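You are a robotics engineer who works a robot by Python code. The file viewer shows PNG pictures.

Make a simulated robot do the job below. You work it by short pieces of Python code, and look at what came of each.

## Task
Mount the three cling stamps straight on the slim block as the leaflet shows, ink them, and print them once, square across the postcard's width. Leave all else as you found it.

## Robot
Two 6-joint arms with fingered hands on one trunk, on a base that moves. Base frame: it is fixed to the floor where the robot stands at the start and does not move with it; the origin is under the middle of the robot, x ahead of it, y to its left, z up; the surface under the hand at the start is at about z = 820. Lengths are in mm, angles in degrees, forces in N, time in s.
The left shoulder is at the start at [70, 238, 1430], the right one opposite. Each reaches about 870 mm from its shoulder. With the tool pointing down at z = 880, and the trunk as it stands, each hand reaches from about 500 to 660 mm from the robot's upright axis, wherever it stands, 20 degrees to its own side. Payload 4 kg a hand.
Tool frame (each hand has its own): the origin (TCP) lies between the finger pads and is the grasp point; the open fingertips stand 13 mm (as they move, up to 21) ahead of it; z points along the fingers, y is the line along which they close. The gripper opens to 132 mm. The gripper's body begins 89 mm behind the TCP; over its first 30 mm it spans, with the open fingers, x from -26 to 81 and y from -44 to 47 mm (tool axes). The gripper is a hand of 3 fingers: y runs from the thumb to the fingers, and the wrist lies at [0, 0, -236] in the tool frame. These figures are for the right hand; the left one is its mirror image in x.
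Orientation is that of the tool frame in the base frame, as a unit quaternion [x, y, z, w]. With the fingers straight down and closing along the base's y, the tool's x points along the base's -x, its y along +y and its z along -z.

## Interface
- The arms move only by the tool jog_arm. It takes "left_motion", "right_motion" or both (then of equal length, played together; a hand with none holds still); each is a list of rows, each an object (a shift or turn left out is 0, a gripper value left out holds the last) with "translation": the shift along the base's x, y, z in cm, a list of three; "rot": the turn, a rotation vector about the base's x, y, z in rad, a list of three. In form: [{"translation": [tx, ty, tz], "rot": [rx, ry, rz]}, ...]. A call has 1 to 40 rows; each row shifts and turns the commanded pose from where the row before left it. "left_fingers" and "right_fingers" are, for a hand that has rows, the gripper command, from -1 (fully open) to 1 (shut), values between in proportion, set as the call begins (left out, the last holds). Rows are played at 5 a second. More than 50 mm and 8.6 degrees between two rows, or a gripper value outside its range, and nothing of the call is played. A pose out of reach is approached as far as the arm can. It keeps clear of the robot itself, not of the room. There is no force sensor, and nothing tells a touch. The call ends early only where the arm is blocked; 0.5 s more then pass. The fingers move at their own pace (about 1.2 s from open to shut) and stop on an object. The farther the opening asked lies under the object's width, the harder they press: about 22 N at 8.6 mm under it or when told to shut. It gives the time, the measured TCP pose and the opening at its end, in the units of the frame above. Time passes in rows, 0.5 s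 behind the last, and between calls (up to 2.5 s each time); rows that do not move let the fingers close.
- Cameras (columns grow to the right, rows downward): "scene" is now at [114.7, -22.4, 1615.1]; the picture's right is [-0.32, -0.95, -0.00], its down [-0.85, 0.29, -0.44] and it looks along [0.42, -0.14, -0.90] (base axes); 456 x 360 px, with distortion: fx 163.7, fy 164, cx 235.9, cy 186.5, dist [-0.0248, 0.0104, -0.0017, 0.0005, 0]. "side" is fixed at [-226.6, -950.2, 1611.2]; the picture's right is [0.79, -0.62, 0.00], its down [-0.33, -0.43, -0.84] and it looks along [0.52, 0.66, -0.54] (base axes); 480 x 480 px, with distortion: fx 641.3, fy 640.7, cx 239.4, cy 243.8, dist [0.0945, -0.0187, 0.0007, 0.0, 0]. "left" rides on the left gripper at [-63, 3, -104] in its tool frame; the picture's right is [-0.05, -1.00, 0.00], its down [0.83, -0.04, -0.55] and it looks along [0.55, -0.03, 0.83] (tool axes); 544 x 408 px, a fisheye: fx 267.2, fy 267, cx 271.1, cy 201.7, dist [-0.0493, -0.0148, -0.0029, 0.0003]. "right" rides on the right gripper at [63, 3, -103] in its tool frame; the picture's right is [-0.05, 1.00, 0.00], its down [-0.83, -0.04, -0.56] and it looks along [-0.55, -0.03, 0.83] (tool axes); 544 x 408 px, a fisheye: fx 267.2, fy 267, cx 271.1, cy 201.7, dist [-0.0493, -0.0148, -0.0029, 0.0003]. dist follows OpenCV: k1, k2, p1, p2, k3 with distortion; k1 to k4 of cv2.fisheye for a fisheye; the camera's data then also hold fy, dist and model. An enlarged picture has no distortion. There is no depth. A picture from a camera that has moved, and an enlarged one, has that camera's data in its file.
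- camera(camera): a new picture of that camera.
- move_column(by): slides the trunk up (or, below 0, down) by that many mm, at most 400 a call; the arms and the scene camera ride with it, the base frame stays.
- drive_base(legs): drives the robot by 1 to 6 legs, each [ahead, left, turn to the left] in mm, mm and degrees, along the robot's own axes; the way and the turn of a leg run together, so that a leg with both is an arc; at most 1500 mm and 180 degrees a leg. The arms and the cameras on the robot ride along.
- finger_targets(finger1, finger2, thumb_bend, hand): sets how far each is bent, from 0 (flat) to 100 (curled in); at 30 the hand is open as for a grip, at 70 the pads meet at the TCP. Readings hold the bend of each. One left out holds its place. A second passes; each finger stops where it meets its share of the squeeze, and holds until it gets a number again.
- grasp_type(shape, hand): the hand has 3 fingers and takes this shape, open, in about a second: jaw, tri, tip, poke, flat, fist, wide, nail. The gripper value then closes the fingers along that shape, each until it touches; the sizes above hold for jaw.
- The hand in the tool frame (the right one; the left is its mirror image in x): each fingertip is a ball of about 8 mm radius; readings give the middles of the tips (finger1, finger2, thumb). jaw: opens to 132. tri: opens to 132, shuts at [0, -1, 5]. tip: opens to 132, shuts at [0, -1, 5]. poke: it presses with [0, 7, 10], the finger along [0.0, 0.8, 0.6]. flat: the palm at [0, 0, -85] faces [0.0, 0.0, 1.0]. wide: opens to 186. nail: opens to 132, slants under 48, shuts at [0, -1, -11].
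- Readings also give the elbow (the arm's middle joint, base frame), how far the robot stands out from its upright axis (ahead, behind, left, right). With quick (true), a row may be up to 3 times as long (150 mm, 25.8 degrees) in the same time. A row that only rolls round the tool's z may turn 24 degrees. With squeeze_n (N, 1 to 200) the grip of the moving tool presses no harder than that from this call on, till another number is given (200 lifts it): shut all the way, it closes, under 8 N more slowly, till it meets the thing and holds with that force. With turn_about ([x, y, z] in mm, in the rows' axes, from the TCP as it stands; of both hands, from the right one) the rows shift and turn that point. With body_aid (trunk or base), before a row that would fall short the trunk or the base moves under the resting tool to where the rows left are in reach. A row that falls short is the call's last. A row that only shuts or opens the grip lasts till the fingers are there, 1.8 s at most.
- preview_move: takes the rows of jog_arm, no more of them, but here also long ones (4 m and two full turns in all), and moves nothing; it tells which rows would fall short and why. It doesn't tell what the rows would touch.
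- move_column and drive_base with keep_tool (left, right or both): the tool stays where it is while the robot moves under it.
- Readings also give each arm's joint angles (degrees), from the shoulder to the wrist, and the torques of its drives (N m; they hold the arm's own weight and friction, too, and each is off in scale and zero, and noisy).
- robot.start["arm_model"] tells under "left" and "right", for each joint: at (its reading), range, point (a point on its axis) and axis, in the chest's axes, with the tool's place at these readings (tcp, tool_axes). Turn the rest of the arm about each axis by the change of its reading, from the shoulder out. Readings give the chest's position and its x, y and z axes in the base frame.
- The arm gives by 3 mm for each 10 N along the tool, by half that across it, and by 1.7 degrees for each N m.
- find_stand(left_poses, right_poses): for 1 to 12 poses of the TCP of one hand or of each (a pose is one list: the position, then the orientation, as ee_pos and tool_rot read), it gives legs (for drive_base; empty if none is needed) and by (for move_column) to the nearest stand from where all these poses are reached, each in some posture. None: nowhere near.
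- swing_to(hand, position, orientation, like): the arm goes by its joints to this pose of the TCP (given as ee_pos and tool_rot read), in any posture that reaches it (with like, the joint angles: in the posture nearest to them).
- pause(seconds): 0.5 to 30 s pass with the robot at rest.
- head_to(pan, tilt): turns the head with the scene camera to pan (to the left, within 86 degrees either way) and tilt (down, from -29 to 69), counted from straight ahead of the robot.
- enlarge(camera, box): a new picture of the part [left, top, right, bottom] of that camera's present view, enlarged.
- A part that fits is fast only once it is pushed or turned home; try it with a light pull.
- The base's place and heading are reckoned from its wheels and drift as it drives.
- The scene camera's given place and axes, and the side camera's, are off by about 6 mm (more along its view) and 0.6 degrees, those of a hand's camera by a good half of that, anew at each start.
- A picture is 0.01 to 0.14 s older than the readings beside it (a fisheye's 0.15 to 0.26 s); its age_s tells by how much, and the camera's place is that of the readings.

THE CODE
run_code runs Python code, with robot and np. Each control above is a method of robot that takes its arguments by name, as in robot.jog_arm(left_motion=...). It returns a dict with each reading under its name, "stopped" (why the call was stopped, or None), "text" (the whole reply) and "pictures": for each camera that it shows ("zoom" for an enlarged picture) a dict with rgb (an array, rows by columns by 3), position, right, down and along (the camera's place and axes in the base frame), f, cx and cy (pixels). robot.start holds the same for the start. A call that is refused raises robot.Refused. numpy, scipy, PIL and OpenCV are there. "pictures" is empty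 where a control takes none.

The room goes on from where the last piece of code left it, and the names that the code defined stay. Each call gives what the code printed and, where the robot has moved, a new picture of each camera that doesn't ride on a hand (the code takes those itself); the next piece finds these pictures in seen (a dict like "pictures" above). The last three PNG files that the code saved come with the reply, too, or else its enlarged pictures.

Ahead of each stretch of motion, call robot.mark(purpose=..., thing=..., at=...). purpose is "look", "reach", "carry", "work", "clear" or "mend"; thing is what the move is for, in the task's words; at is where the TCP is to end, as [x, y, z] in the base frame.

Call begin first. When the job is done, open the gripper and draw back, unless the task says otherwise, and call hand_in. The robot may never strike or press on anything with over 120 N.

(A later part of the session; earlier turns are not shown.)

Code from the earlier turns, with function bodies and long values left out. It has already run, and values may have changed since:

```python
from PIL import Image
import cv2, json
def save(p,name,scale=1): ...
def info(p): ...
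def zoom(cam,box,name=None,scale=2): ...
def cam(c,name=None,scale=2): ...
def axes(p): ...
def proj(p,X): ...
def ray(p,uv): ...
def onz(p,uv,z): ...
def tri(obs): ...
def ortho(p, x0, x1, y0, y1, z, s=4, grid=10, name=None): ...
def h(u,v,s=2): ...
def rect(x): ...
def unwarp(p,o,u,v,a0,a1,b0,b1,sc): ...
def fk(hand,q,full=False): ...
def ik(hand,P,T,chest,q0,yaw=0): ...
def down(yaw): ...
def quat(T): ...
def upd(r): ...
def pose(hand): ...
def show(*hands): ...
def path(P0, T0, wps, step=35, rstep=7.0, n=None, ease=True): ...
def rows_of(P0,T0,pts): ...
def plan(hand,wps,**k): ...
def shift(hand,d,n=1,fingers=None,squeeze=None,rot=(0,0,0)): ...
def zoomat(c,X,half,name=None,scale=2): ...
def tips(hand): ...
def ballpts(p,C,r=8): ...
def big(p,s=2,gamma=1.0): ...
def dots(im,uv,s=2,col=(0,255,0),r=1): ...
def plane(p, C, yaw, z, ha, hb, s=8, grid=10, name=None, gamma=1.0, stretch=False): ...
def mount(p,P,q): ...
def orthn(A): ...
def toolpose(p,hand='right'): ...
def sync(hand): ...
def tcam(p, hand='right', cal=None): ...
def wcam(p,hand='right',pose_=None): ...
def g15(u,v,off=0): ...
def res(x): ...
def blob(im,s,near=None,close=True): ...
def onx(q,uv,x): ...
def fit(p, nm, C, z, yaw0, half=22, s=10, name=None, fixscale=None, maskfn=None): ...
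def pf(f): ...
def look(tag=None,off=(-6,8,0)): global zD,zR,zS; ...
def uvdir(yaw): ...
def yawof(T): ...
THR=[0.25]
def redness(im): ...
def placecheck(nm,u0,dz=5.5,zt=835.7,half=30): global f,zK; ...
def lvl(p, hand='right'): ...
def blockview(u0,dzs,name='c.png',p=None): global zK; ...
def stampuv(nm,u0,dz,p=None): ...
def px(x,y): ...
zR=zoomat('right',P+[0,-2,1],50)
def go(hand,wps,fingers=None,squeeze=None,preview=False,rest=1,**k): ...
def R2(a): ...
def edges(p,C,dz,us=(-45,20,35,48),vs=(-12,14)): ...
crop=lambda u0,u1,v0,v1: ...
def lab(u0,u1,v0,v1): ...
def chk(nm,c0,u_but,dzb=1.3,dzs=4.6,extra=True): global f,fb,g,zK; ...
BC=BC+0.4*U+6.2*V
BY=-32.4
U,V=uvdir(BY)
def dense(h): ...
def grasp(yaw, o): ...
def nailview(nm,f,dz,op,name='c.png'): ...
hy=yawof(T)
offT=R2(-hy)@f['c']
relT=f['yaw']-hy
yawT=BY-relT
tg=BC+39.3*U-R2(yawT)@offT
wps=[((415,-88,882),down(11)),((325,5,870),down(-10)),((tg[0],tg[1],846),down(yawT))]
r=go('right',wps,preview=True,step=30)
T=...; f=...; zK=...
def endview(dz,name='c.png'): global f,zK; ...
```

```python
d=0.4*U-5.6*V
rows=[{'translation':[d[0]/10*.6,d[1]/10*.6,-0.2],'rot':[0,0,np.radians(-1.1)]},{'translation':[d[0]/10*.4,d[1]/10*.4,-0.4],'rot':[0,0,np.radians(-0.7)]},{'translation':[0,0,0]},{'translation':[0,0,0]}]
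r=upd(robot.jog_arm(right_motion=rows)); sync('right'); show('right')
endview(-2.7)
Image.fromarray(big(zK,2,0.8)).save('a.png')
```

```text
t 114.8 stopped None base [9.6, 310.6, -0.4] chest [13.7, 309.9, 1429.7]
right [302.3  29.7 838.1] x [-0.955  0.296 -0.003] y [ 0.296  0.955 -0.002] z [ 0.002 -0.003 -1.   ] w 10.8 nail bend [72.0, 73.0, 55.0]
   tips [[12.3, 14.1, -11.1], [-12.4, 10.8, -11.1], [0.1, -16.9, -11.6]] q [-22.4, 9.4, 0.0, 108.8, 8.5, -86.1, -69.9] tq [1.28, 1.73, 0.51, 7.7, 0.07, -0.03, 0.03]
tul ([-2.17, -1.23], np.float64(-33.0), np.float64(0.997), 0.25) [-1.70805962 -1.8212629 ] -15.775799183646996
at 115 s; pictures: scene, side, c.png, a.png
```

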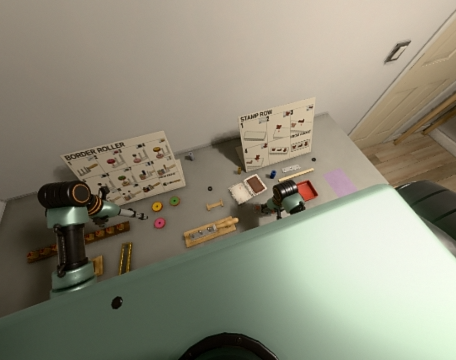

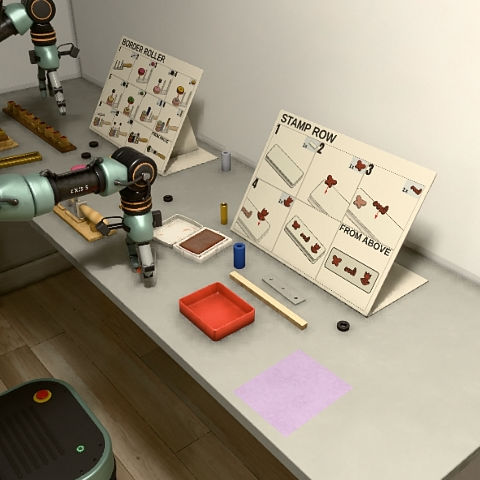

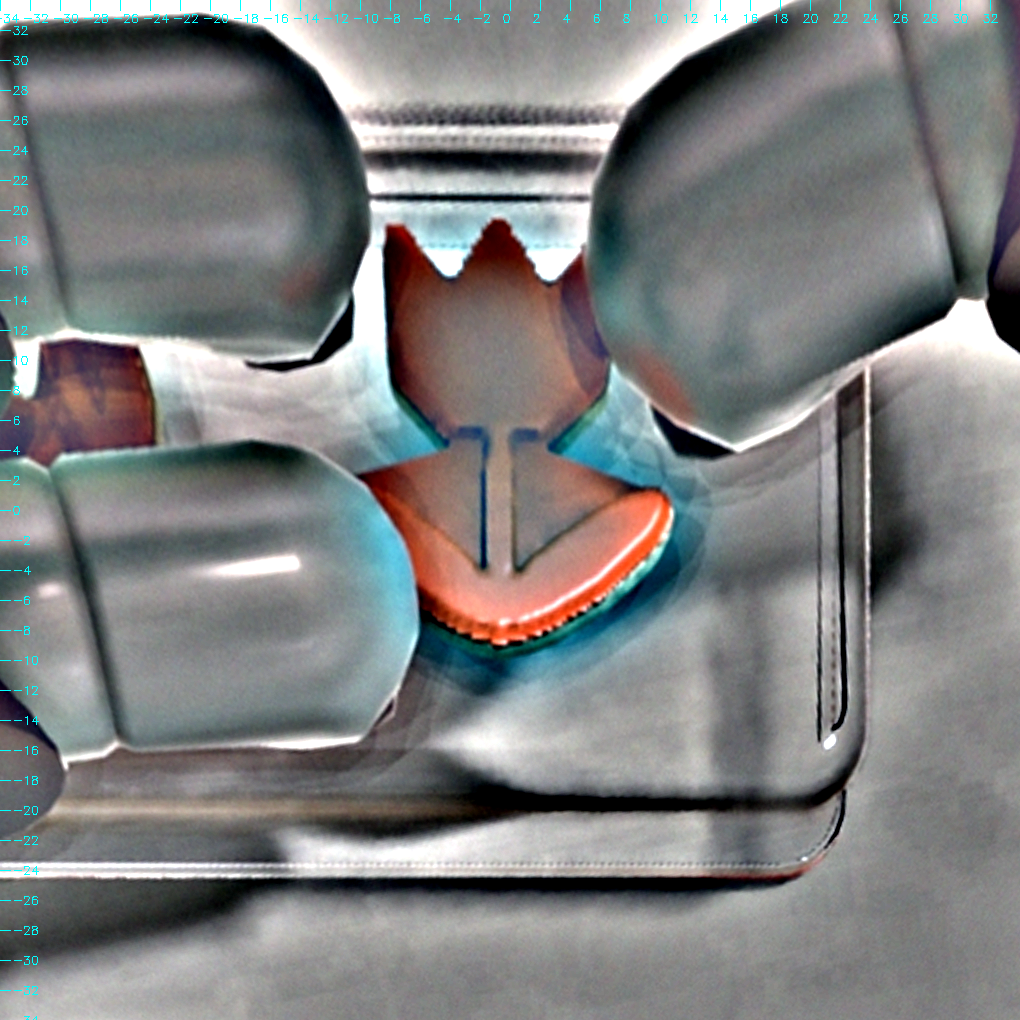

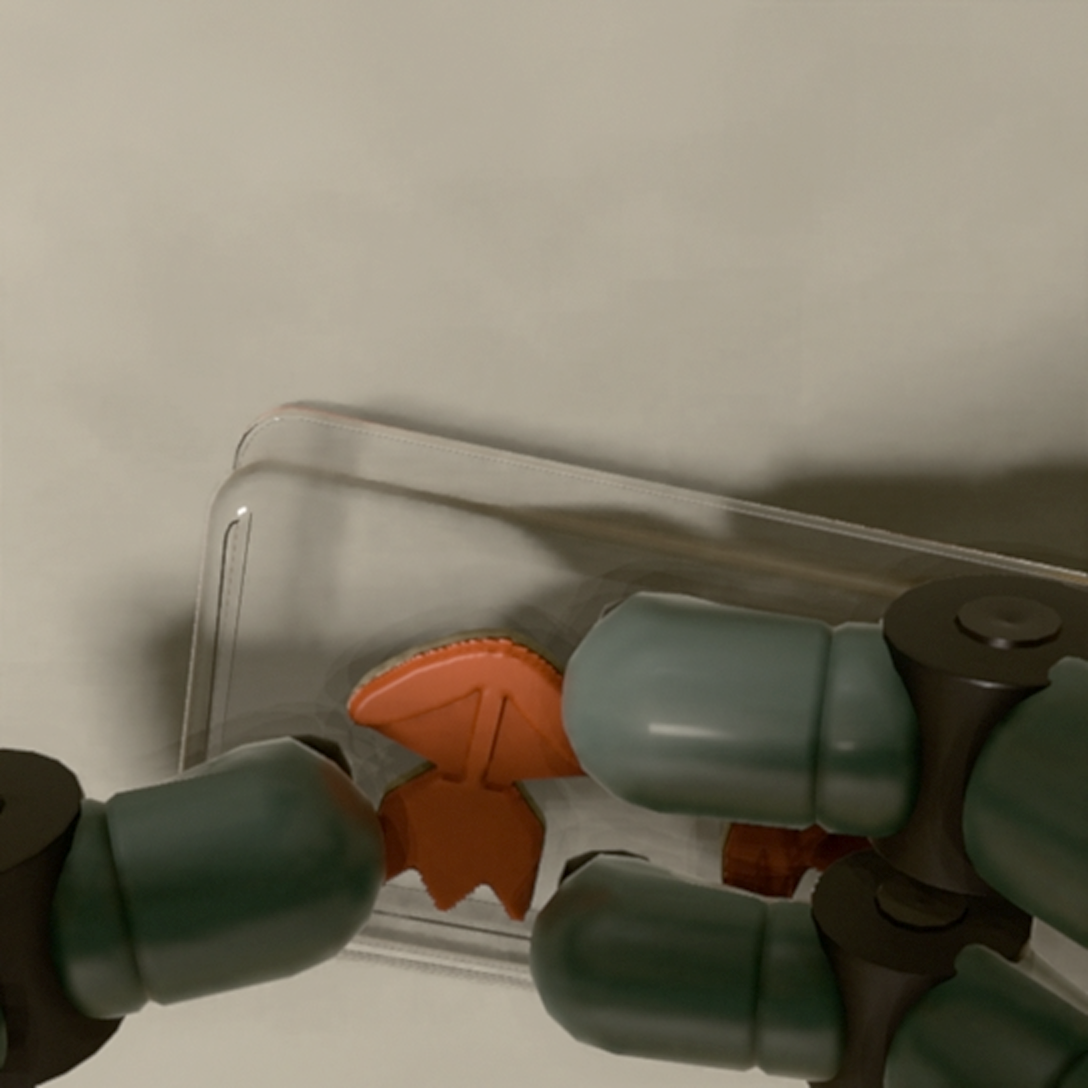

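```python
P,T=pose('right')
zD=zoomat('side',P+np.array([-6,8,0]),36)
im=big(zD,4,0.7); H,W=im.shape[:2]; Image.fromarray(im[H//2-400:H//2+400,W//2-550:W//2+450]).save('b.png')
plane(zD,BC+[-6,8],BY,839,72,32,s=10,grid=5,stretch=True,name='c.png')
print(zD['age_s'] if 'age_s' in zD else None, zK['age_s'])
```

```text
0.095 0.219
at 115 s; pictures: b.png, c.png
```

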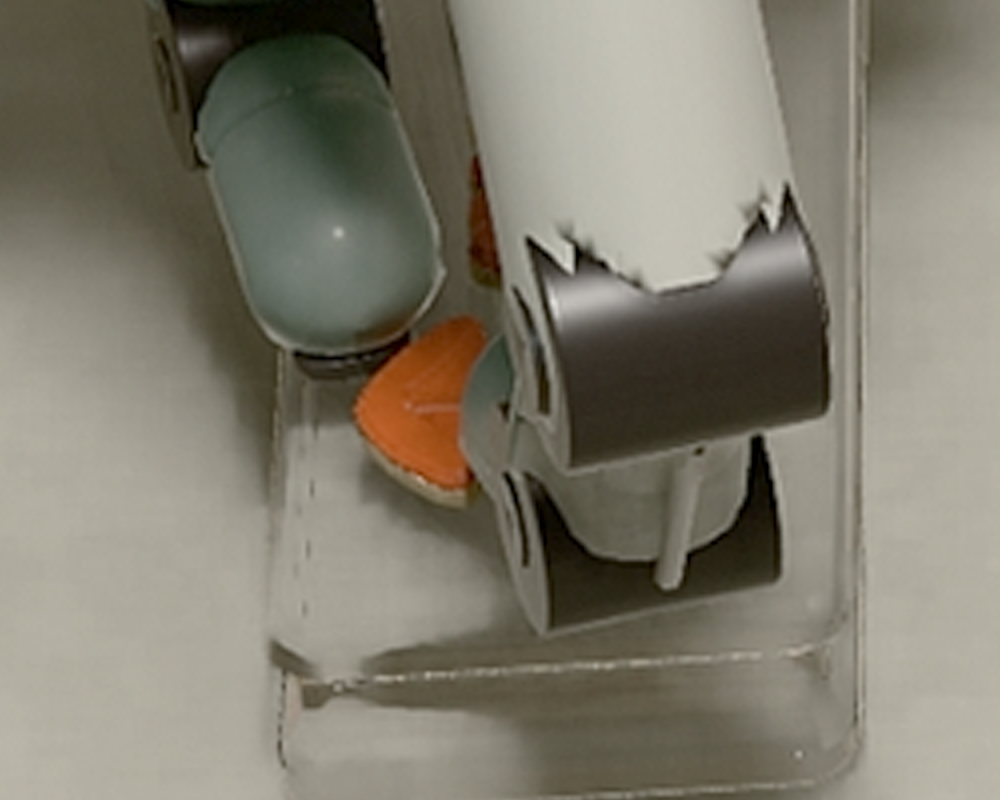

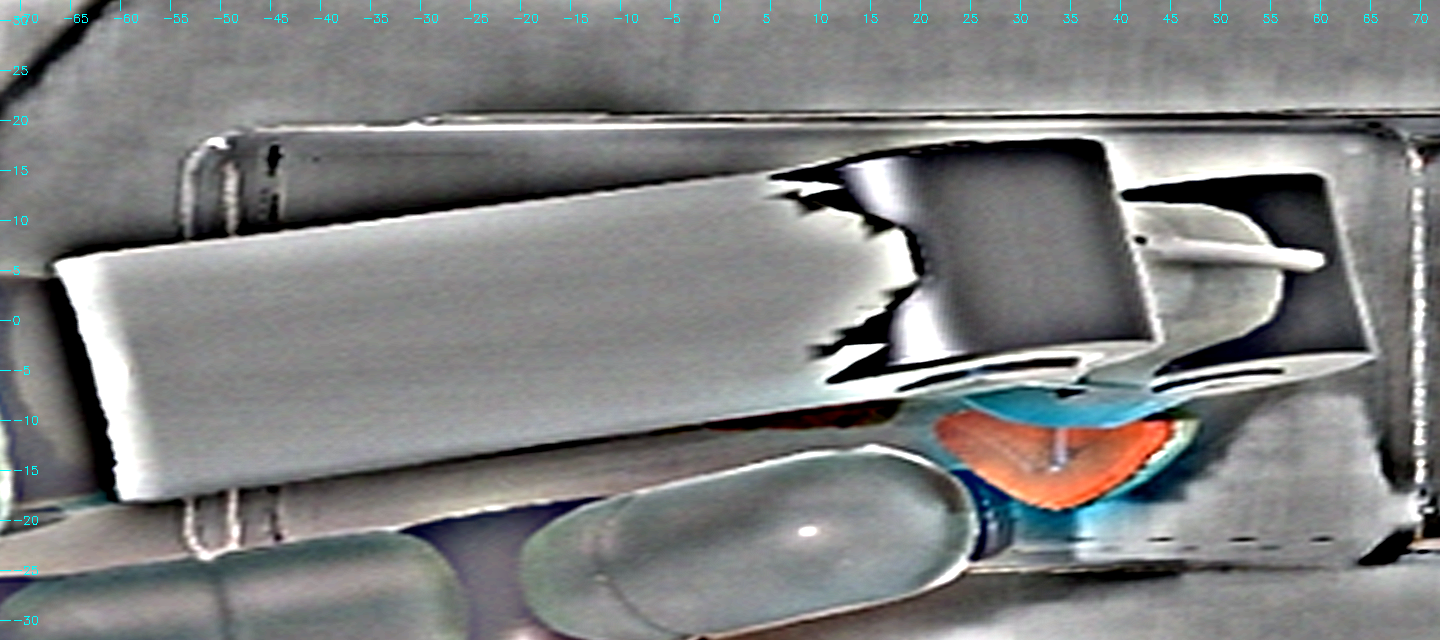

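```python
d=2.2*U+3.5*V
rows=[{'translation':[d[0]/10,d[1]/10,0]},{'translation':[0,0,-0.08]},{'translation':[0,0,-0.12]},{'translation':[0,0,0]},{'translation':[0,0,0]}]
r=upd(robot.jog_arm(right_motion=rows)); sync('right'); show('right')
endview(1.0,'d.png')
P,T=pose('right')
zD=zoomat('side',P+np.array([-6,8,0]),36)
im=big(zD,4,0.7); H,W=im.shape[:2]; Image.fromarray(im[H//2-400:H//2+400,W//2-550:W//2+450]).save('b.png')
_=plane(zD,BC+[-6,8],BY,839,72,32,s=10,grid=5,stretch=True,name='c.png')
```

```text
t 115.9 stopped None base [9.6, 310.6, -0.4] chest [13.6, 309.8, 1429.7]
right [305.   26.9 838.6] x [-0.955  0.296 -0.003] y [ 0.296  0.955 -0.003] z [ 0.002 -0.004 -1.   ] w 10.8 nail bend [72.0, 73.0, 55.0]
   tips [[12.3, 14.1, -11.1], [-12.4, 10.8, -11.1], [0.1, -16.9, -11.6]] q [-22.1, 10.1, 0.0, 108.3, 9.1, -85.8, -69.9] tq [1.07, 1.78, 0.41, 7.89, -0.02, -0.03, 0.09]
tul ([-2.13, -1.28], np.float64(-32.6), np.float64(1.0), 0.25) [-1.66098117 -1.85287121] -15.432995155803575
at 116 s; pictures: scene, side, d.png, b.png, c.png
```

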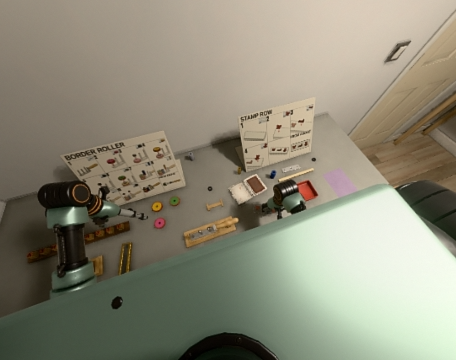

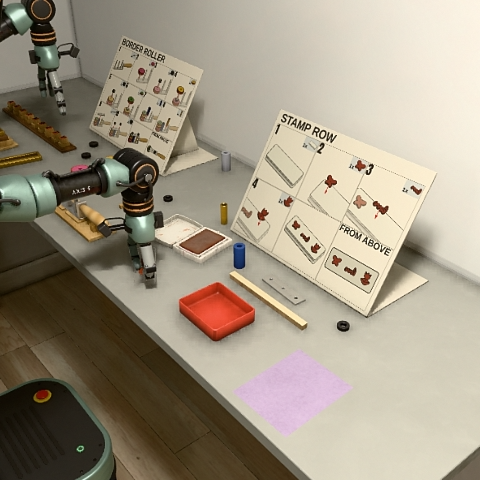

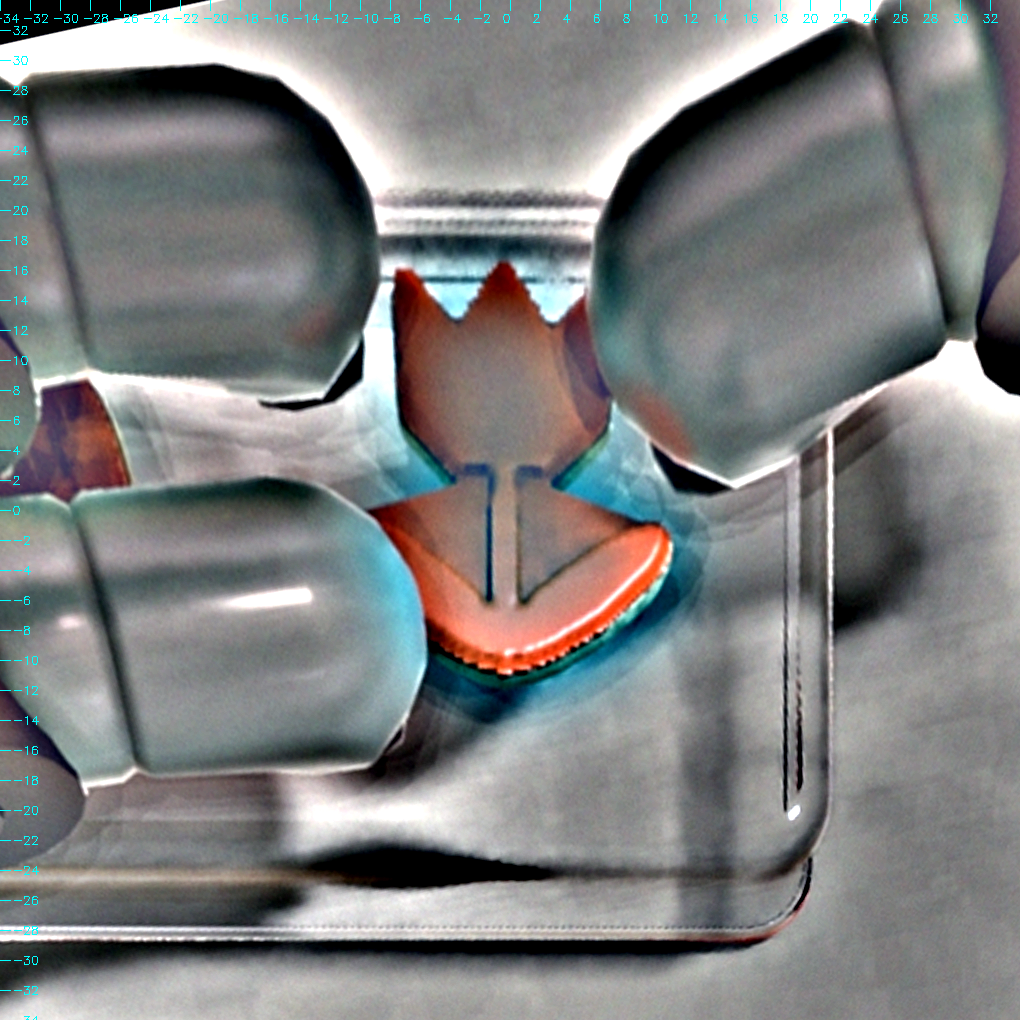

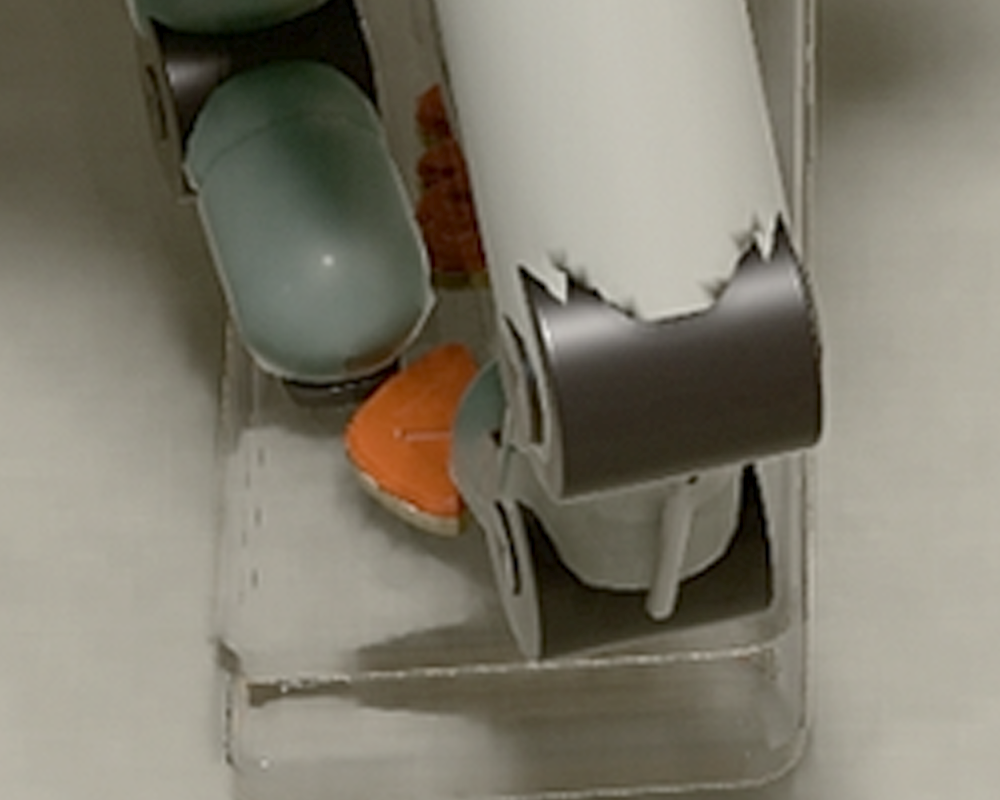

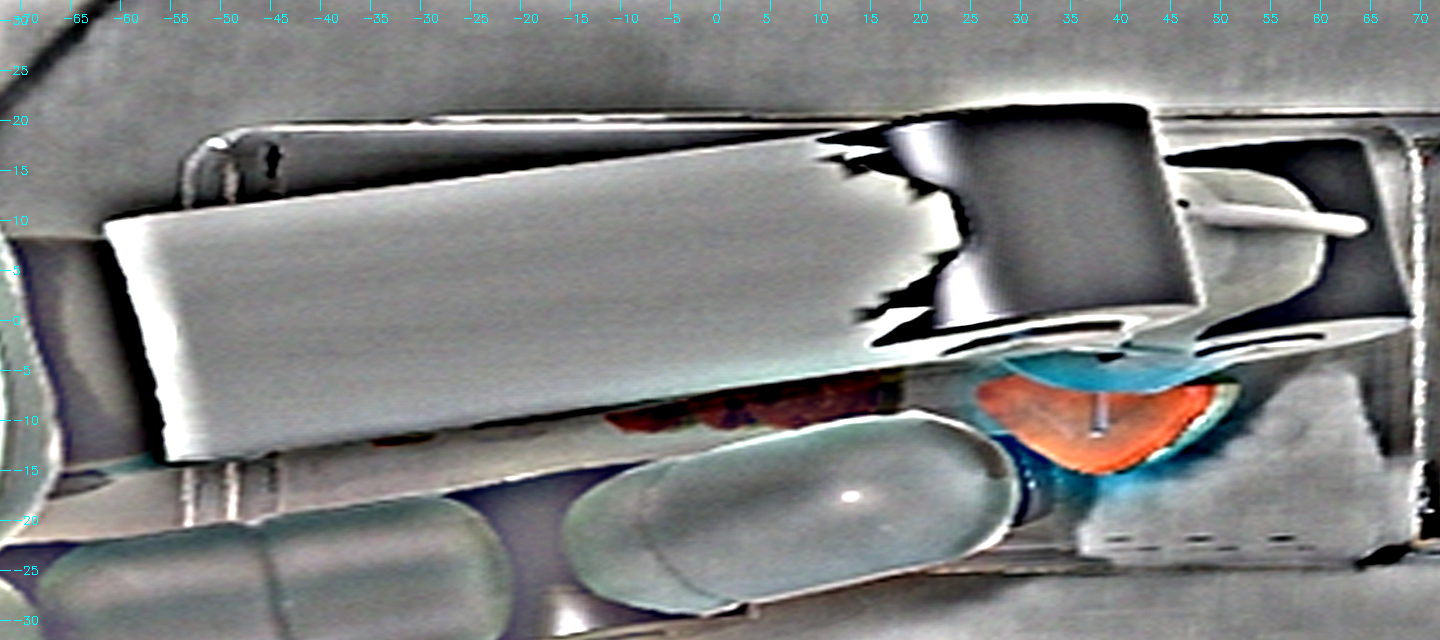

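```python
rows=[{'translation':[0,0,-0.22]},{'translation':[0,0,0]},{'translation':[0,0,0]}]
r=upd(robot.jog_arm(right_motion=rows)); sync('right'); show('right')
endview(1.3,'d.png')
P,T=pose('right')
zD=zoomat('side',P+np.array([-6,8,0]),36)
im=big(zD,4,0.7); H,W=im.shape[:2]; Image.fromarray(im[H//2-400:H//2+400,W//2-550:W//2+450]).save('b.png')
_=plane(zD,BC+[-6,8],BY,839,72,32,s=10,grid=5,stretch=True,name='c.png')
```

```text
t 116.7 stopped None base [9.6, 310.6, -0.4] chest [13.2, 310.1, 1429.8]
right [304.6  26.5 836.4] x [-0.955  0.295 -0.003] y [ 0.295  0.955 -0.004] z [ 0.002 -0.005 -1.   ] w 10.7 nail bend [72.0, 73.0, 55.0]
   tips [[12.3, 14.1, -11.1], [-12.4, 10.8, -11.1], [0.1, -16.9, -11.6]] q [-21.9, 10.1, 0.0, 107.8, 9.2, -85.5, -69.9] tq [1.18, 2.24, 0.76, 6.94, -0.03, 0.14, 0.12]
tul ([-1.95, -1.22], np.float64(-32.2), np.float64(0.989), 0.22) [-1.49990048 -1.74230476] -15.081985262194095
at 117 s; pictures: scene, side, d.png, b.png, c.png
```

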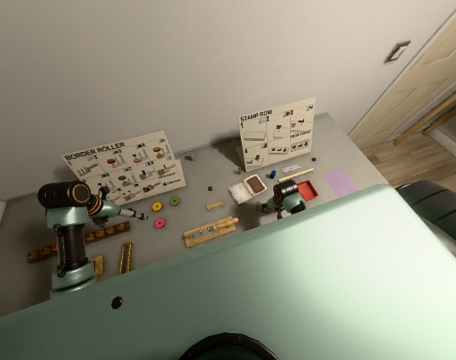

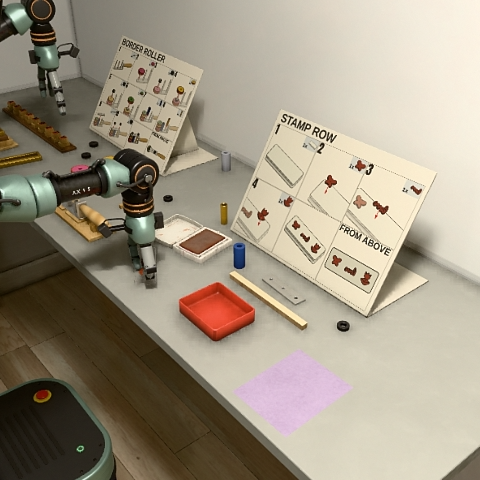

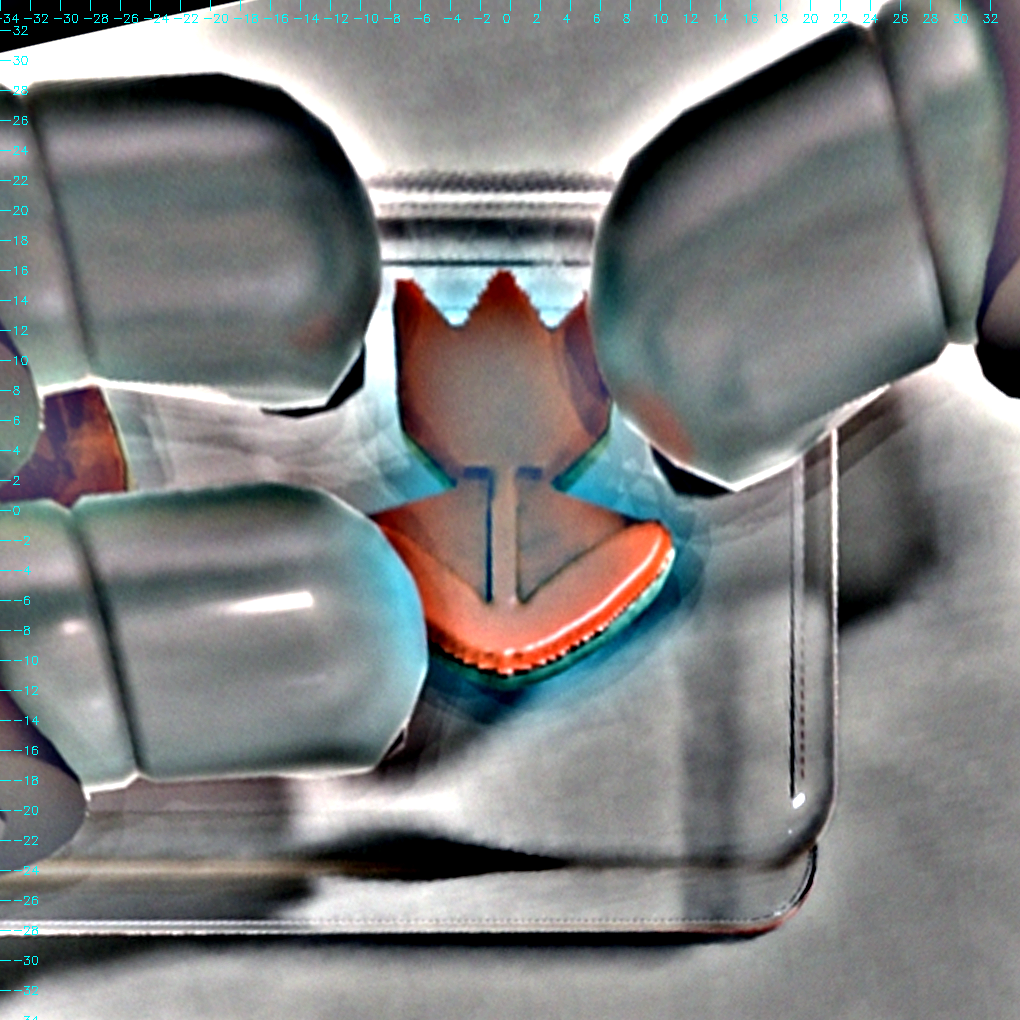

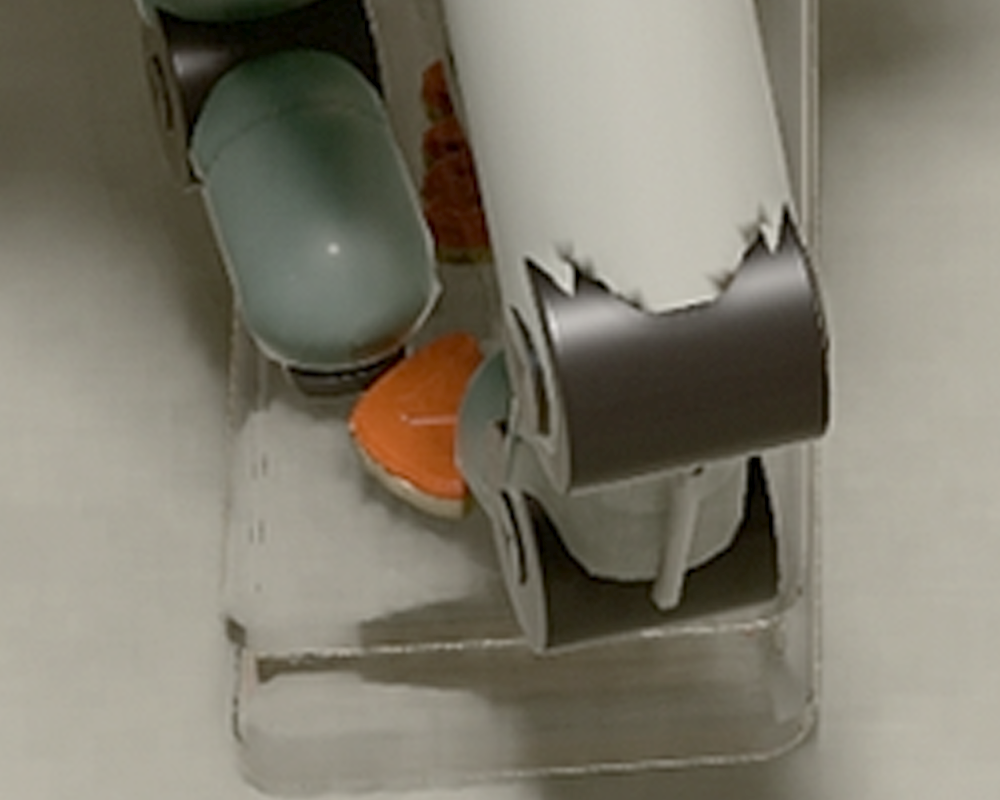

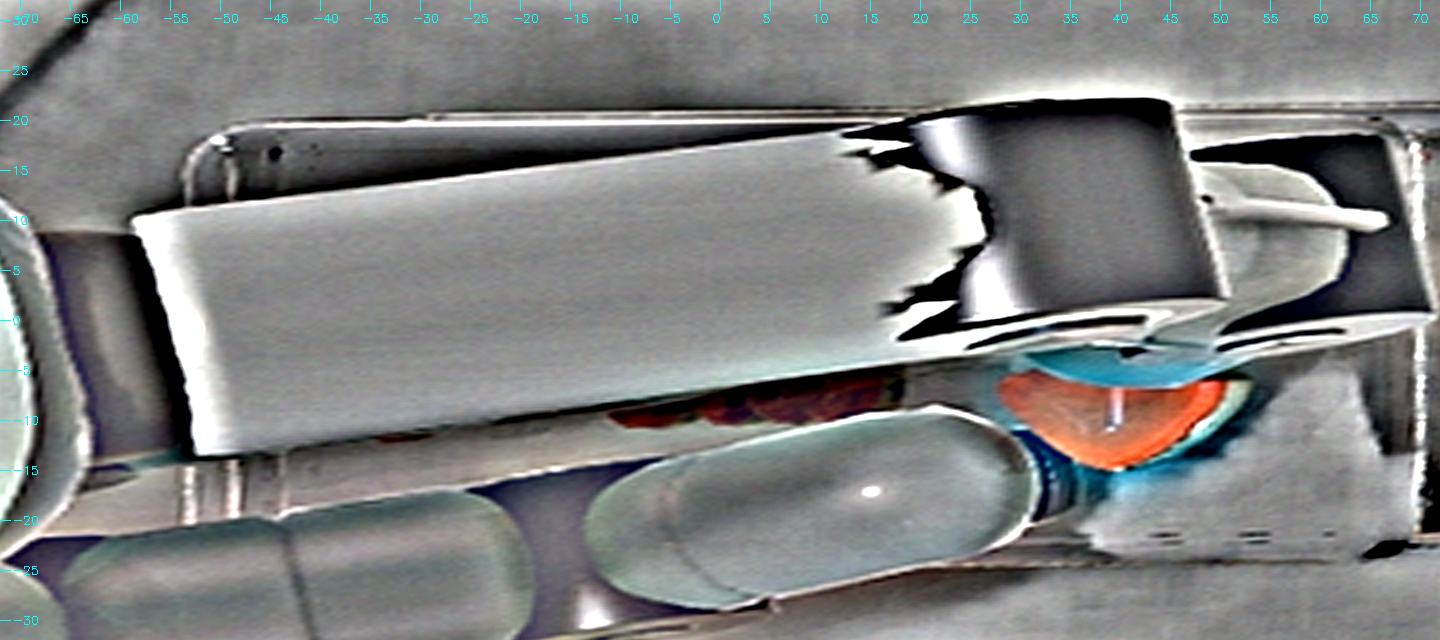

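```python
robot.mark(purpose='work',thing='tulip stamp',at=[304.6,26.5,846])
r=upd(robot.jog_arm(right_motion=[{'translation':[0,0,0]},{'translation':[0,0,0.4]},{'translation':[0,0,0.6]},{'translation':[0,0,0]},{'translation':[0,0,0]}],right_fingers=0.76))
look(); P,T=pose('right')
for dz in (-2,-3,-4): f=fit(lvl(zR),'tul',[-2,-1],dz,BY); print(dz,pf(f),'tool',T[:2,:2].T@f['c'])
zD=zoomat('side',P+np.array([-6,8,0]),36)
_=plane(zD,BC+[-6,8],BY,839,72,32,s=10,grid=5,stretch=True,name='c.png')
```

```text
t 118.3 stopped None base [9.6, 310.6, -0.4] chest [13.6, 309.7, 1429.7]
right [303.9  26.9 844.8] x [-0.956  0.294 -0.003] y [ 0.294  0.956 -0.003] z [ 0.002 -0.004 -1.   ] w 15.9 nail bend [71.0, 71.0, 54.0]
   tips [[12.1, 15.9, -10.4], [-11.7, 15.9, -11.4], [-0.1, -18.4, -12.5]] q [-22.3, 10.4, 0.0, 109.8, 9.4, -87.1, -69.5] tq [2.02, 1.66, 0.65, 6.97, -0.02, -0.08, 0.05]
-2 ([-2.77, 0.18], np.float64(-31.5), np.float64(0.955), 0.13) tool [ 2.70397064 -0.64118529]
-3 ([-2.22, -0.05], np.float64(-31.5), np.float64(0.965), 0.13) tool [ 2.10646512 -0.69838789]
-4 ([-1.68, -0.3], np.float64(-31.3), np.float64(0.973), 0.13) tool [ 1.52048967 -0.78042461]
at 118 s; pictures: scene, side, a.png, b.png, c.png
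```

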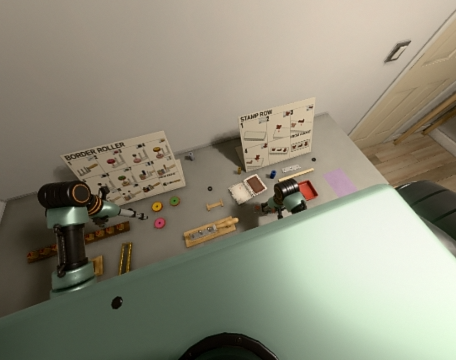

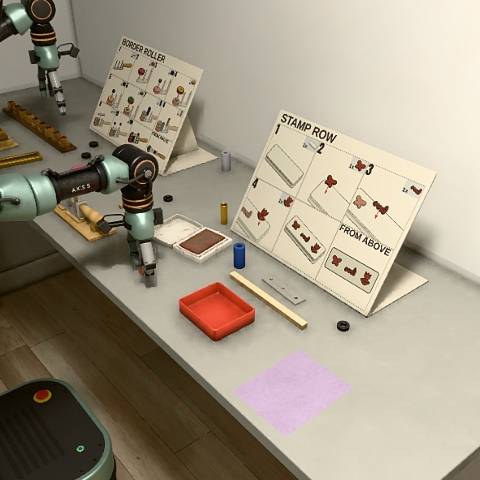

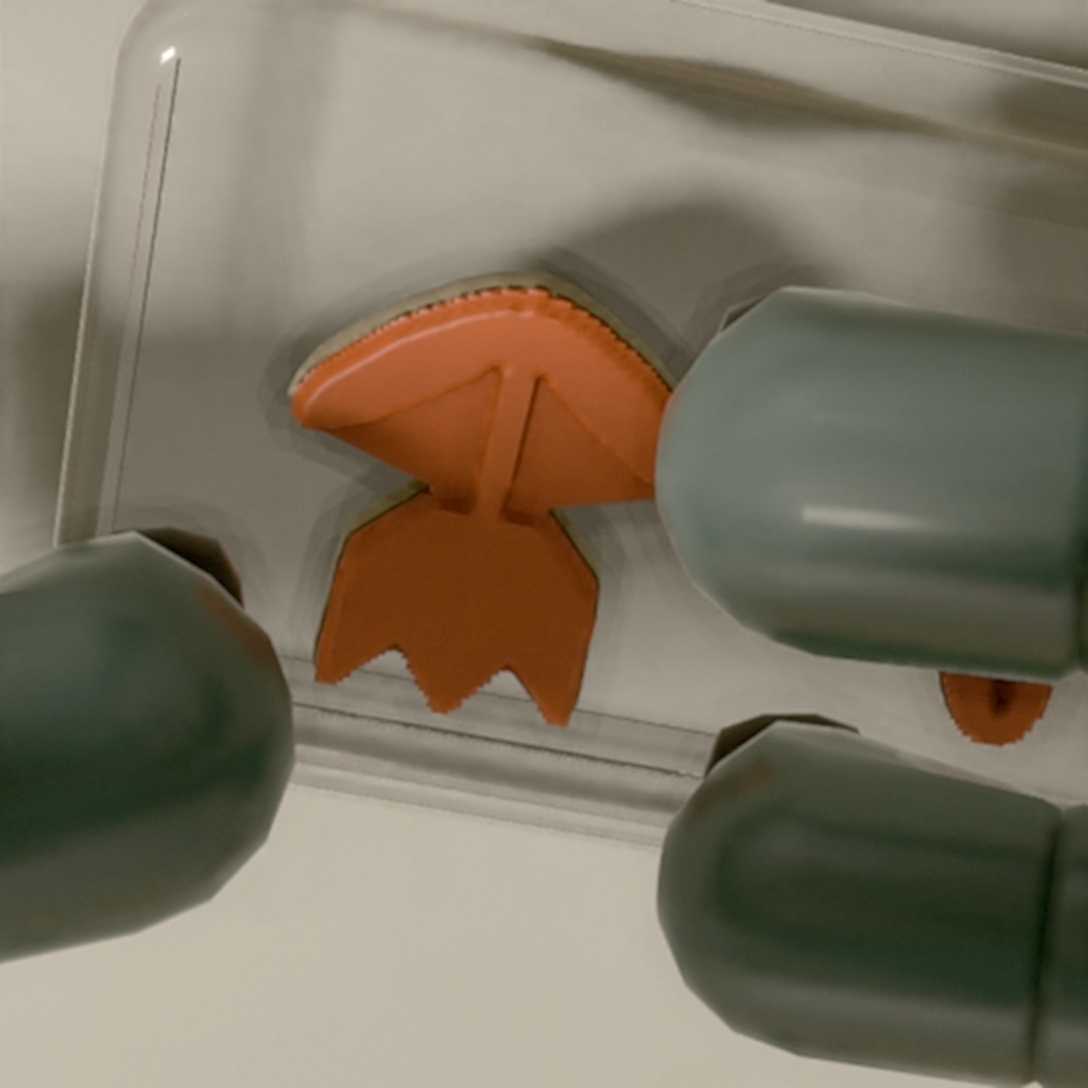

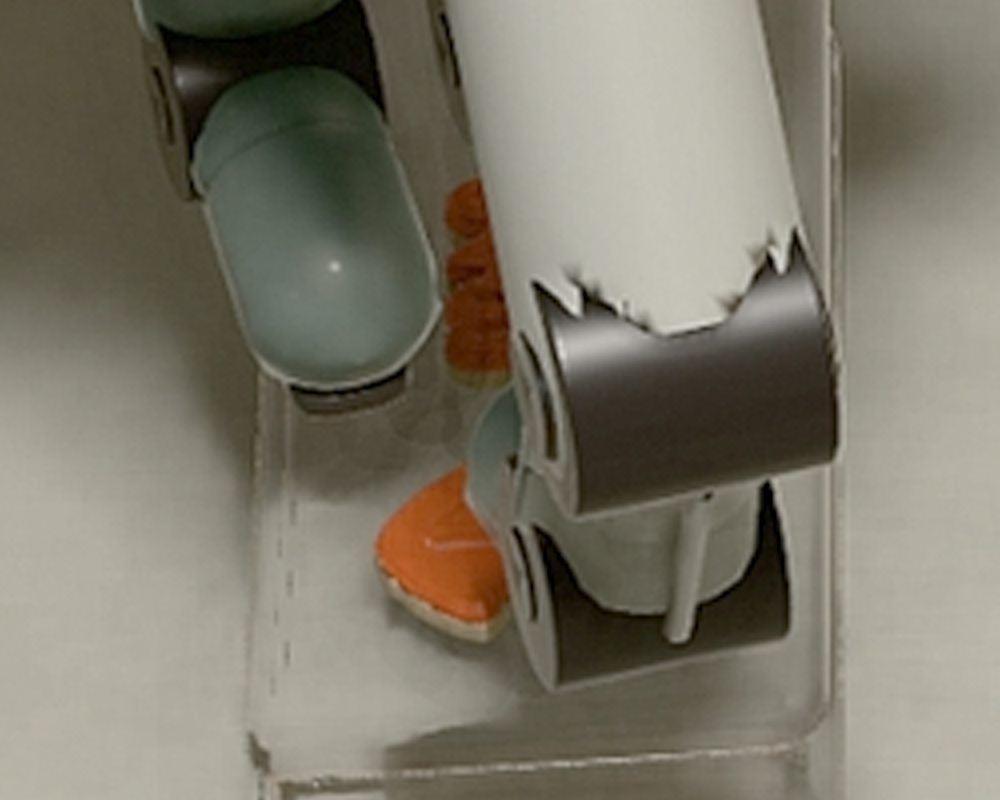

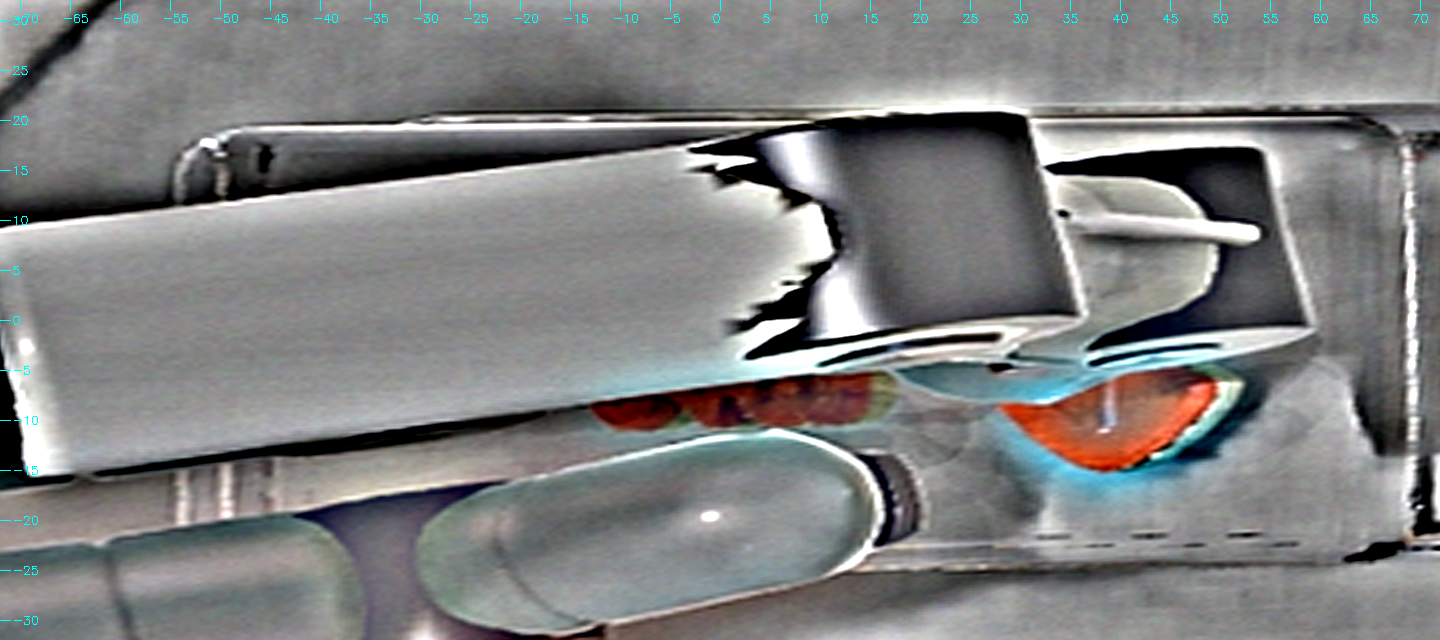

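```python
P,T=pose('right'); cT=P[:2]+np.array([-1.7,-0.3]); yp=BY+80
tg=cT+17.5*down(yp)[:2,1]
wps=[((tg[0],tg[1],P[2]),down(yp))]
r=go('right',wps,preview=True,rest=2)
rows=plan('right',wps); print(len(rows))
if 'every row is in reach' in r['text']:
    robot.mark(purpose='work',thing='tulip stamp',at=[tg[0],tg[1],835])
    go('right',wps,fingers=0.6,rest=2,rstep=8)
    look(); P,T=pose('right')
    zK=zoomat('right',[BC[0]-5,BC[1]-8,836],140)
    plane(wcam(zK),BC,BY,836,72,30,s=10,grid=5,stretch=True,name='c.png')
    for nm,u in (('but',-39),('lov',0),('tul',39)):
        try:
            f=fit(wcam(zK),nm,BC+u*U,839.3,BY,half=18); print(nm,pf(f),'u',(f['c']-BC)@U,'v',(f['c']-BC)@V,'tool',T[:2,:2].T@(f['c']-P[:2]))
        except Exception as e: print(nm,e)
```

```text
13 rows: every row is in reach
right fingertips at the last pose, as now bent (base frame): [[269.0, 40.0, 856.0], [285.0, 57.0, 855.0], [302.0, 26.0, 856.0]]
11
t 121.1 stopped None base [9.6, 310.6, -0.4] chest [13.6, 309.8, 1429.7]
right [289.2  36.9 846.1] x [-0.677 -0.736  0.004] y [-0.736  0.677  0.002] z [-0.004 -0.002 -1.   ] w 24.9 nail bend [67.0, 67.0, 50.0]
   tips [[12.2, 21.8, -11.4], [-11.3, 21.3, -10.6], [0.1, -23.7, -12.6]] q [-24.7, 8.1, 0.0, 111.7, 7.2, -87.0, -134.6] tq [0.34, 2.01, 1.07, 7.7, 0.09, -0.03, 0.14]
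t 121.1 stopped None base [9.6, 310.6, -0.4] chest [13.6, 309.8, 1429.7]
right [289.6  38.3 845.4] x [-0.678 -0.735  0.003] y [-0.735  0.678  0.   ] z [-0.002 -0.002 -1.   ] w 24.9 nail bend [67.0, 67.0, 50.0]
   tips [[12.2, 21.8, -11.4], [-11.3, 21.3, -10.6], [0.1, -23.7, -12.6]] q [-24.7, 8.1, 0.0, 111.7, 7.2, -87.0, -134.6] tq [0.34, 2.01, 1.07, 7.7, 0.09, -0.03, 0.14]
but ([346.73, 94.6], np.float64(-32.5), np.float64(1.054), 0.24) u -43.53650775940295 v -0.39604249491409554 tool [-80.11922394  -3.81909035]
lov ([324.98, 58.9], np.float64(-31.2), np.float64(1.022), 0.14) u -1.7371634025315708 v 0.36410276753704396 tool [-39.12864877 -12.03649666]
tul ([304.05, 26.62], np.float64(-32.9), np.float64(1.01), 0.12) u 36.72388205328472 v -0.011226733256667211 tool [ -1.21972223 -18.54015476]
at 121 s; pictures: scene, side, a.png, b.png, c.png
```

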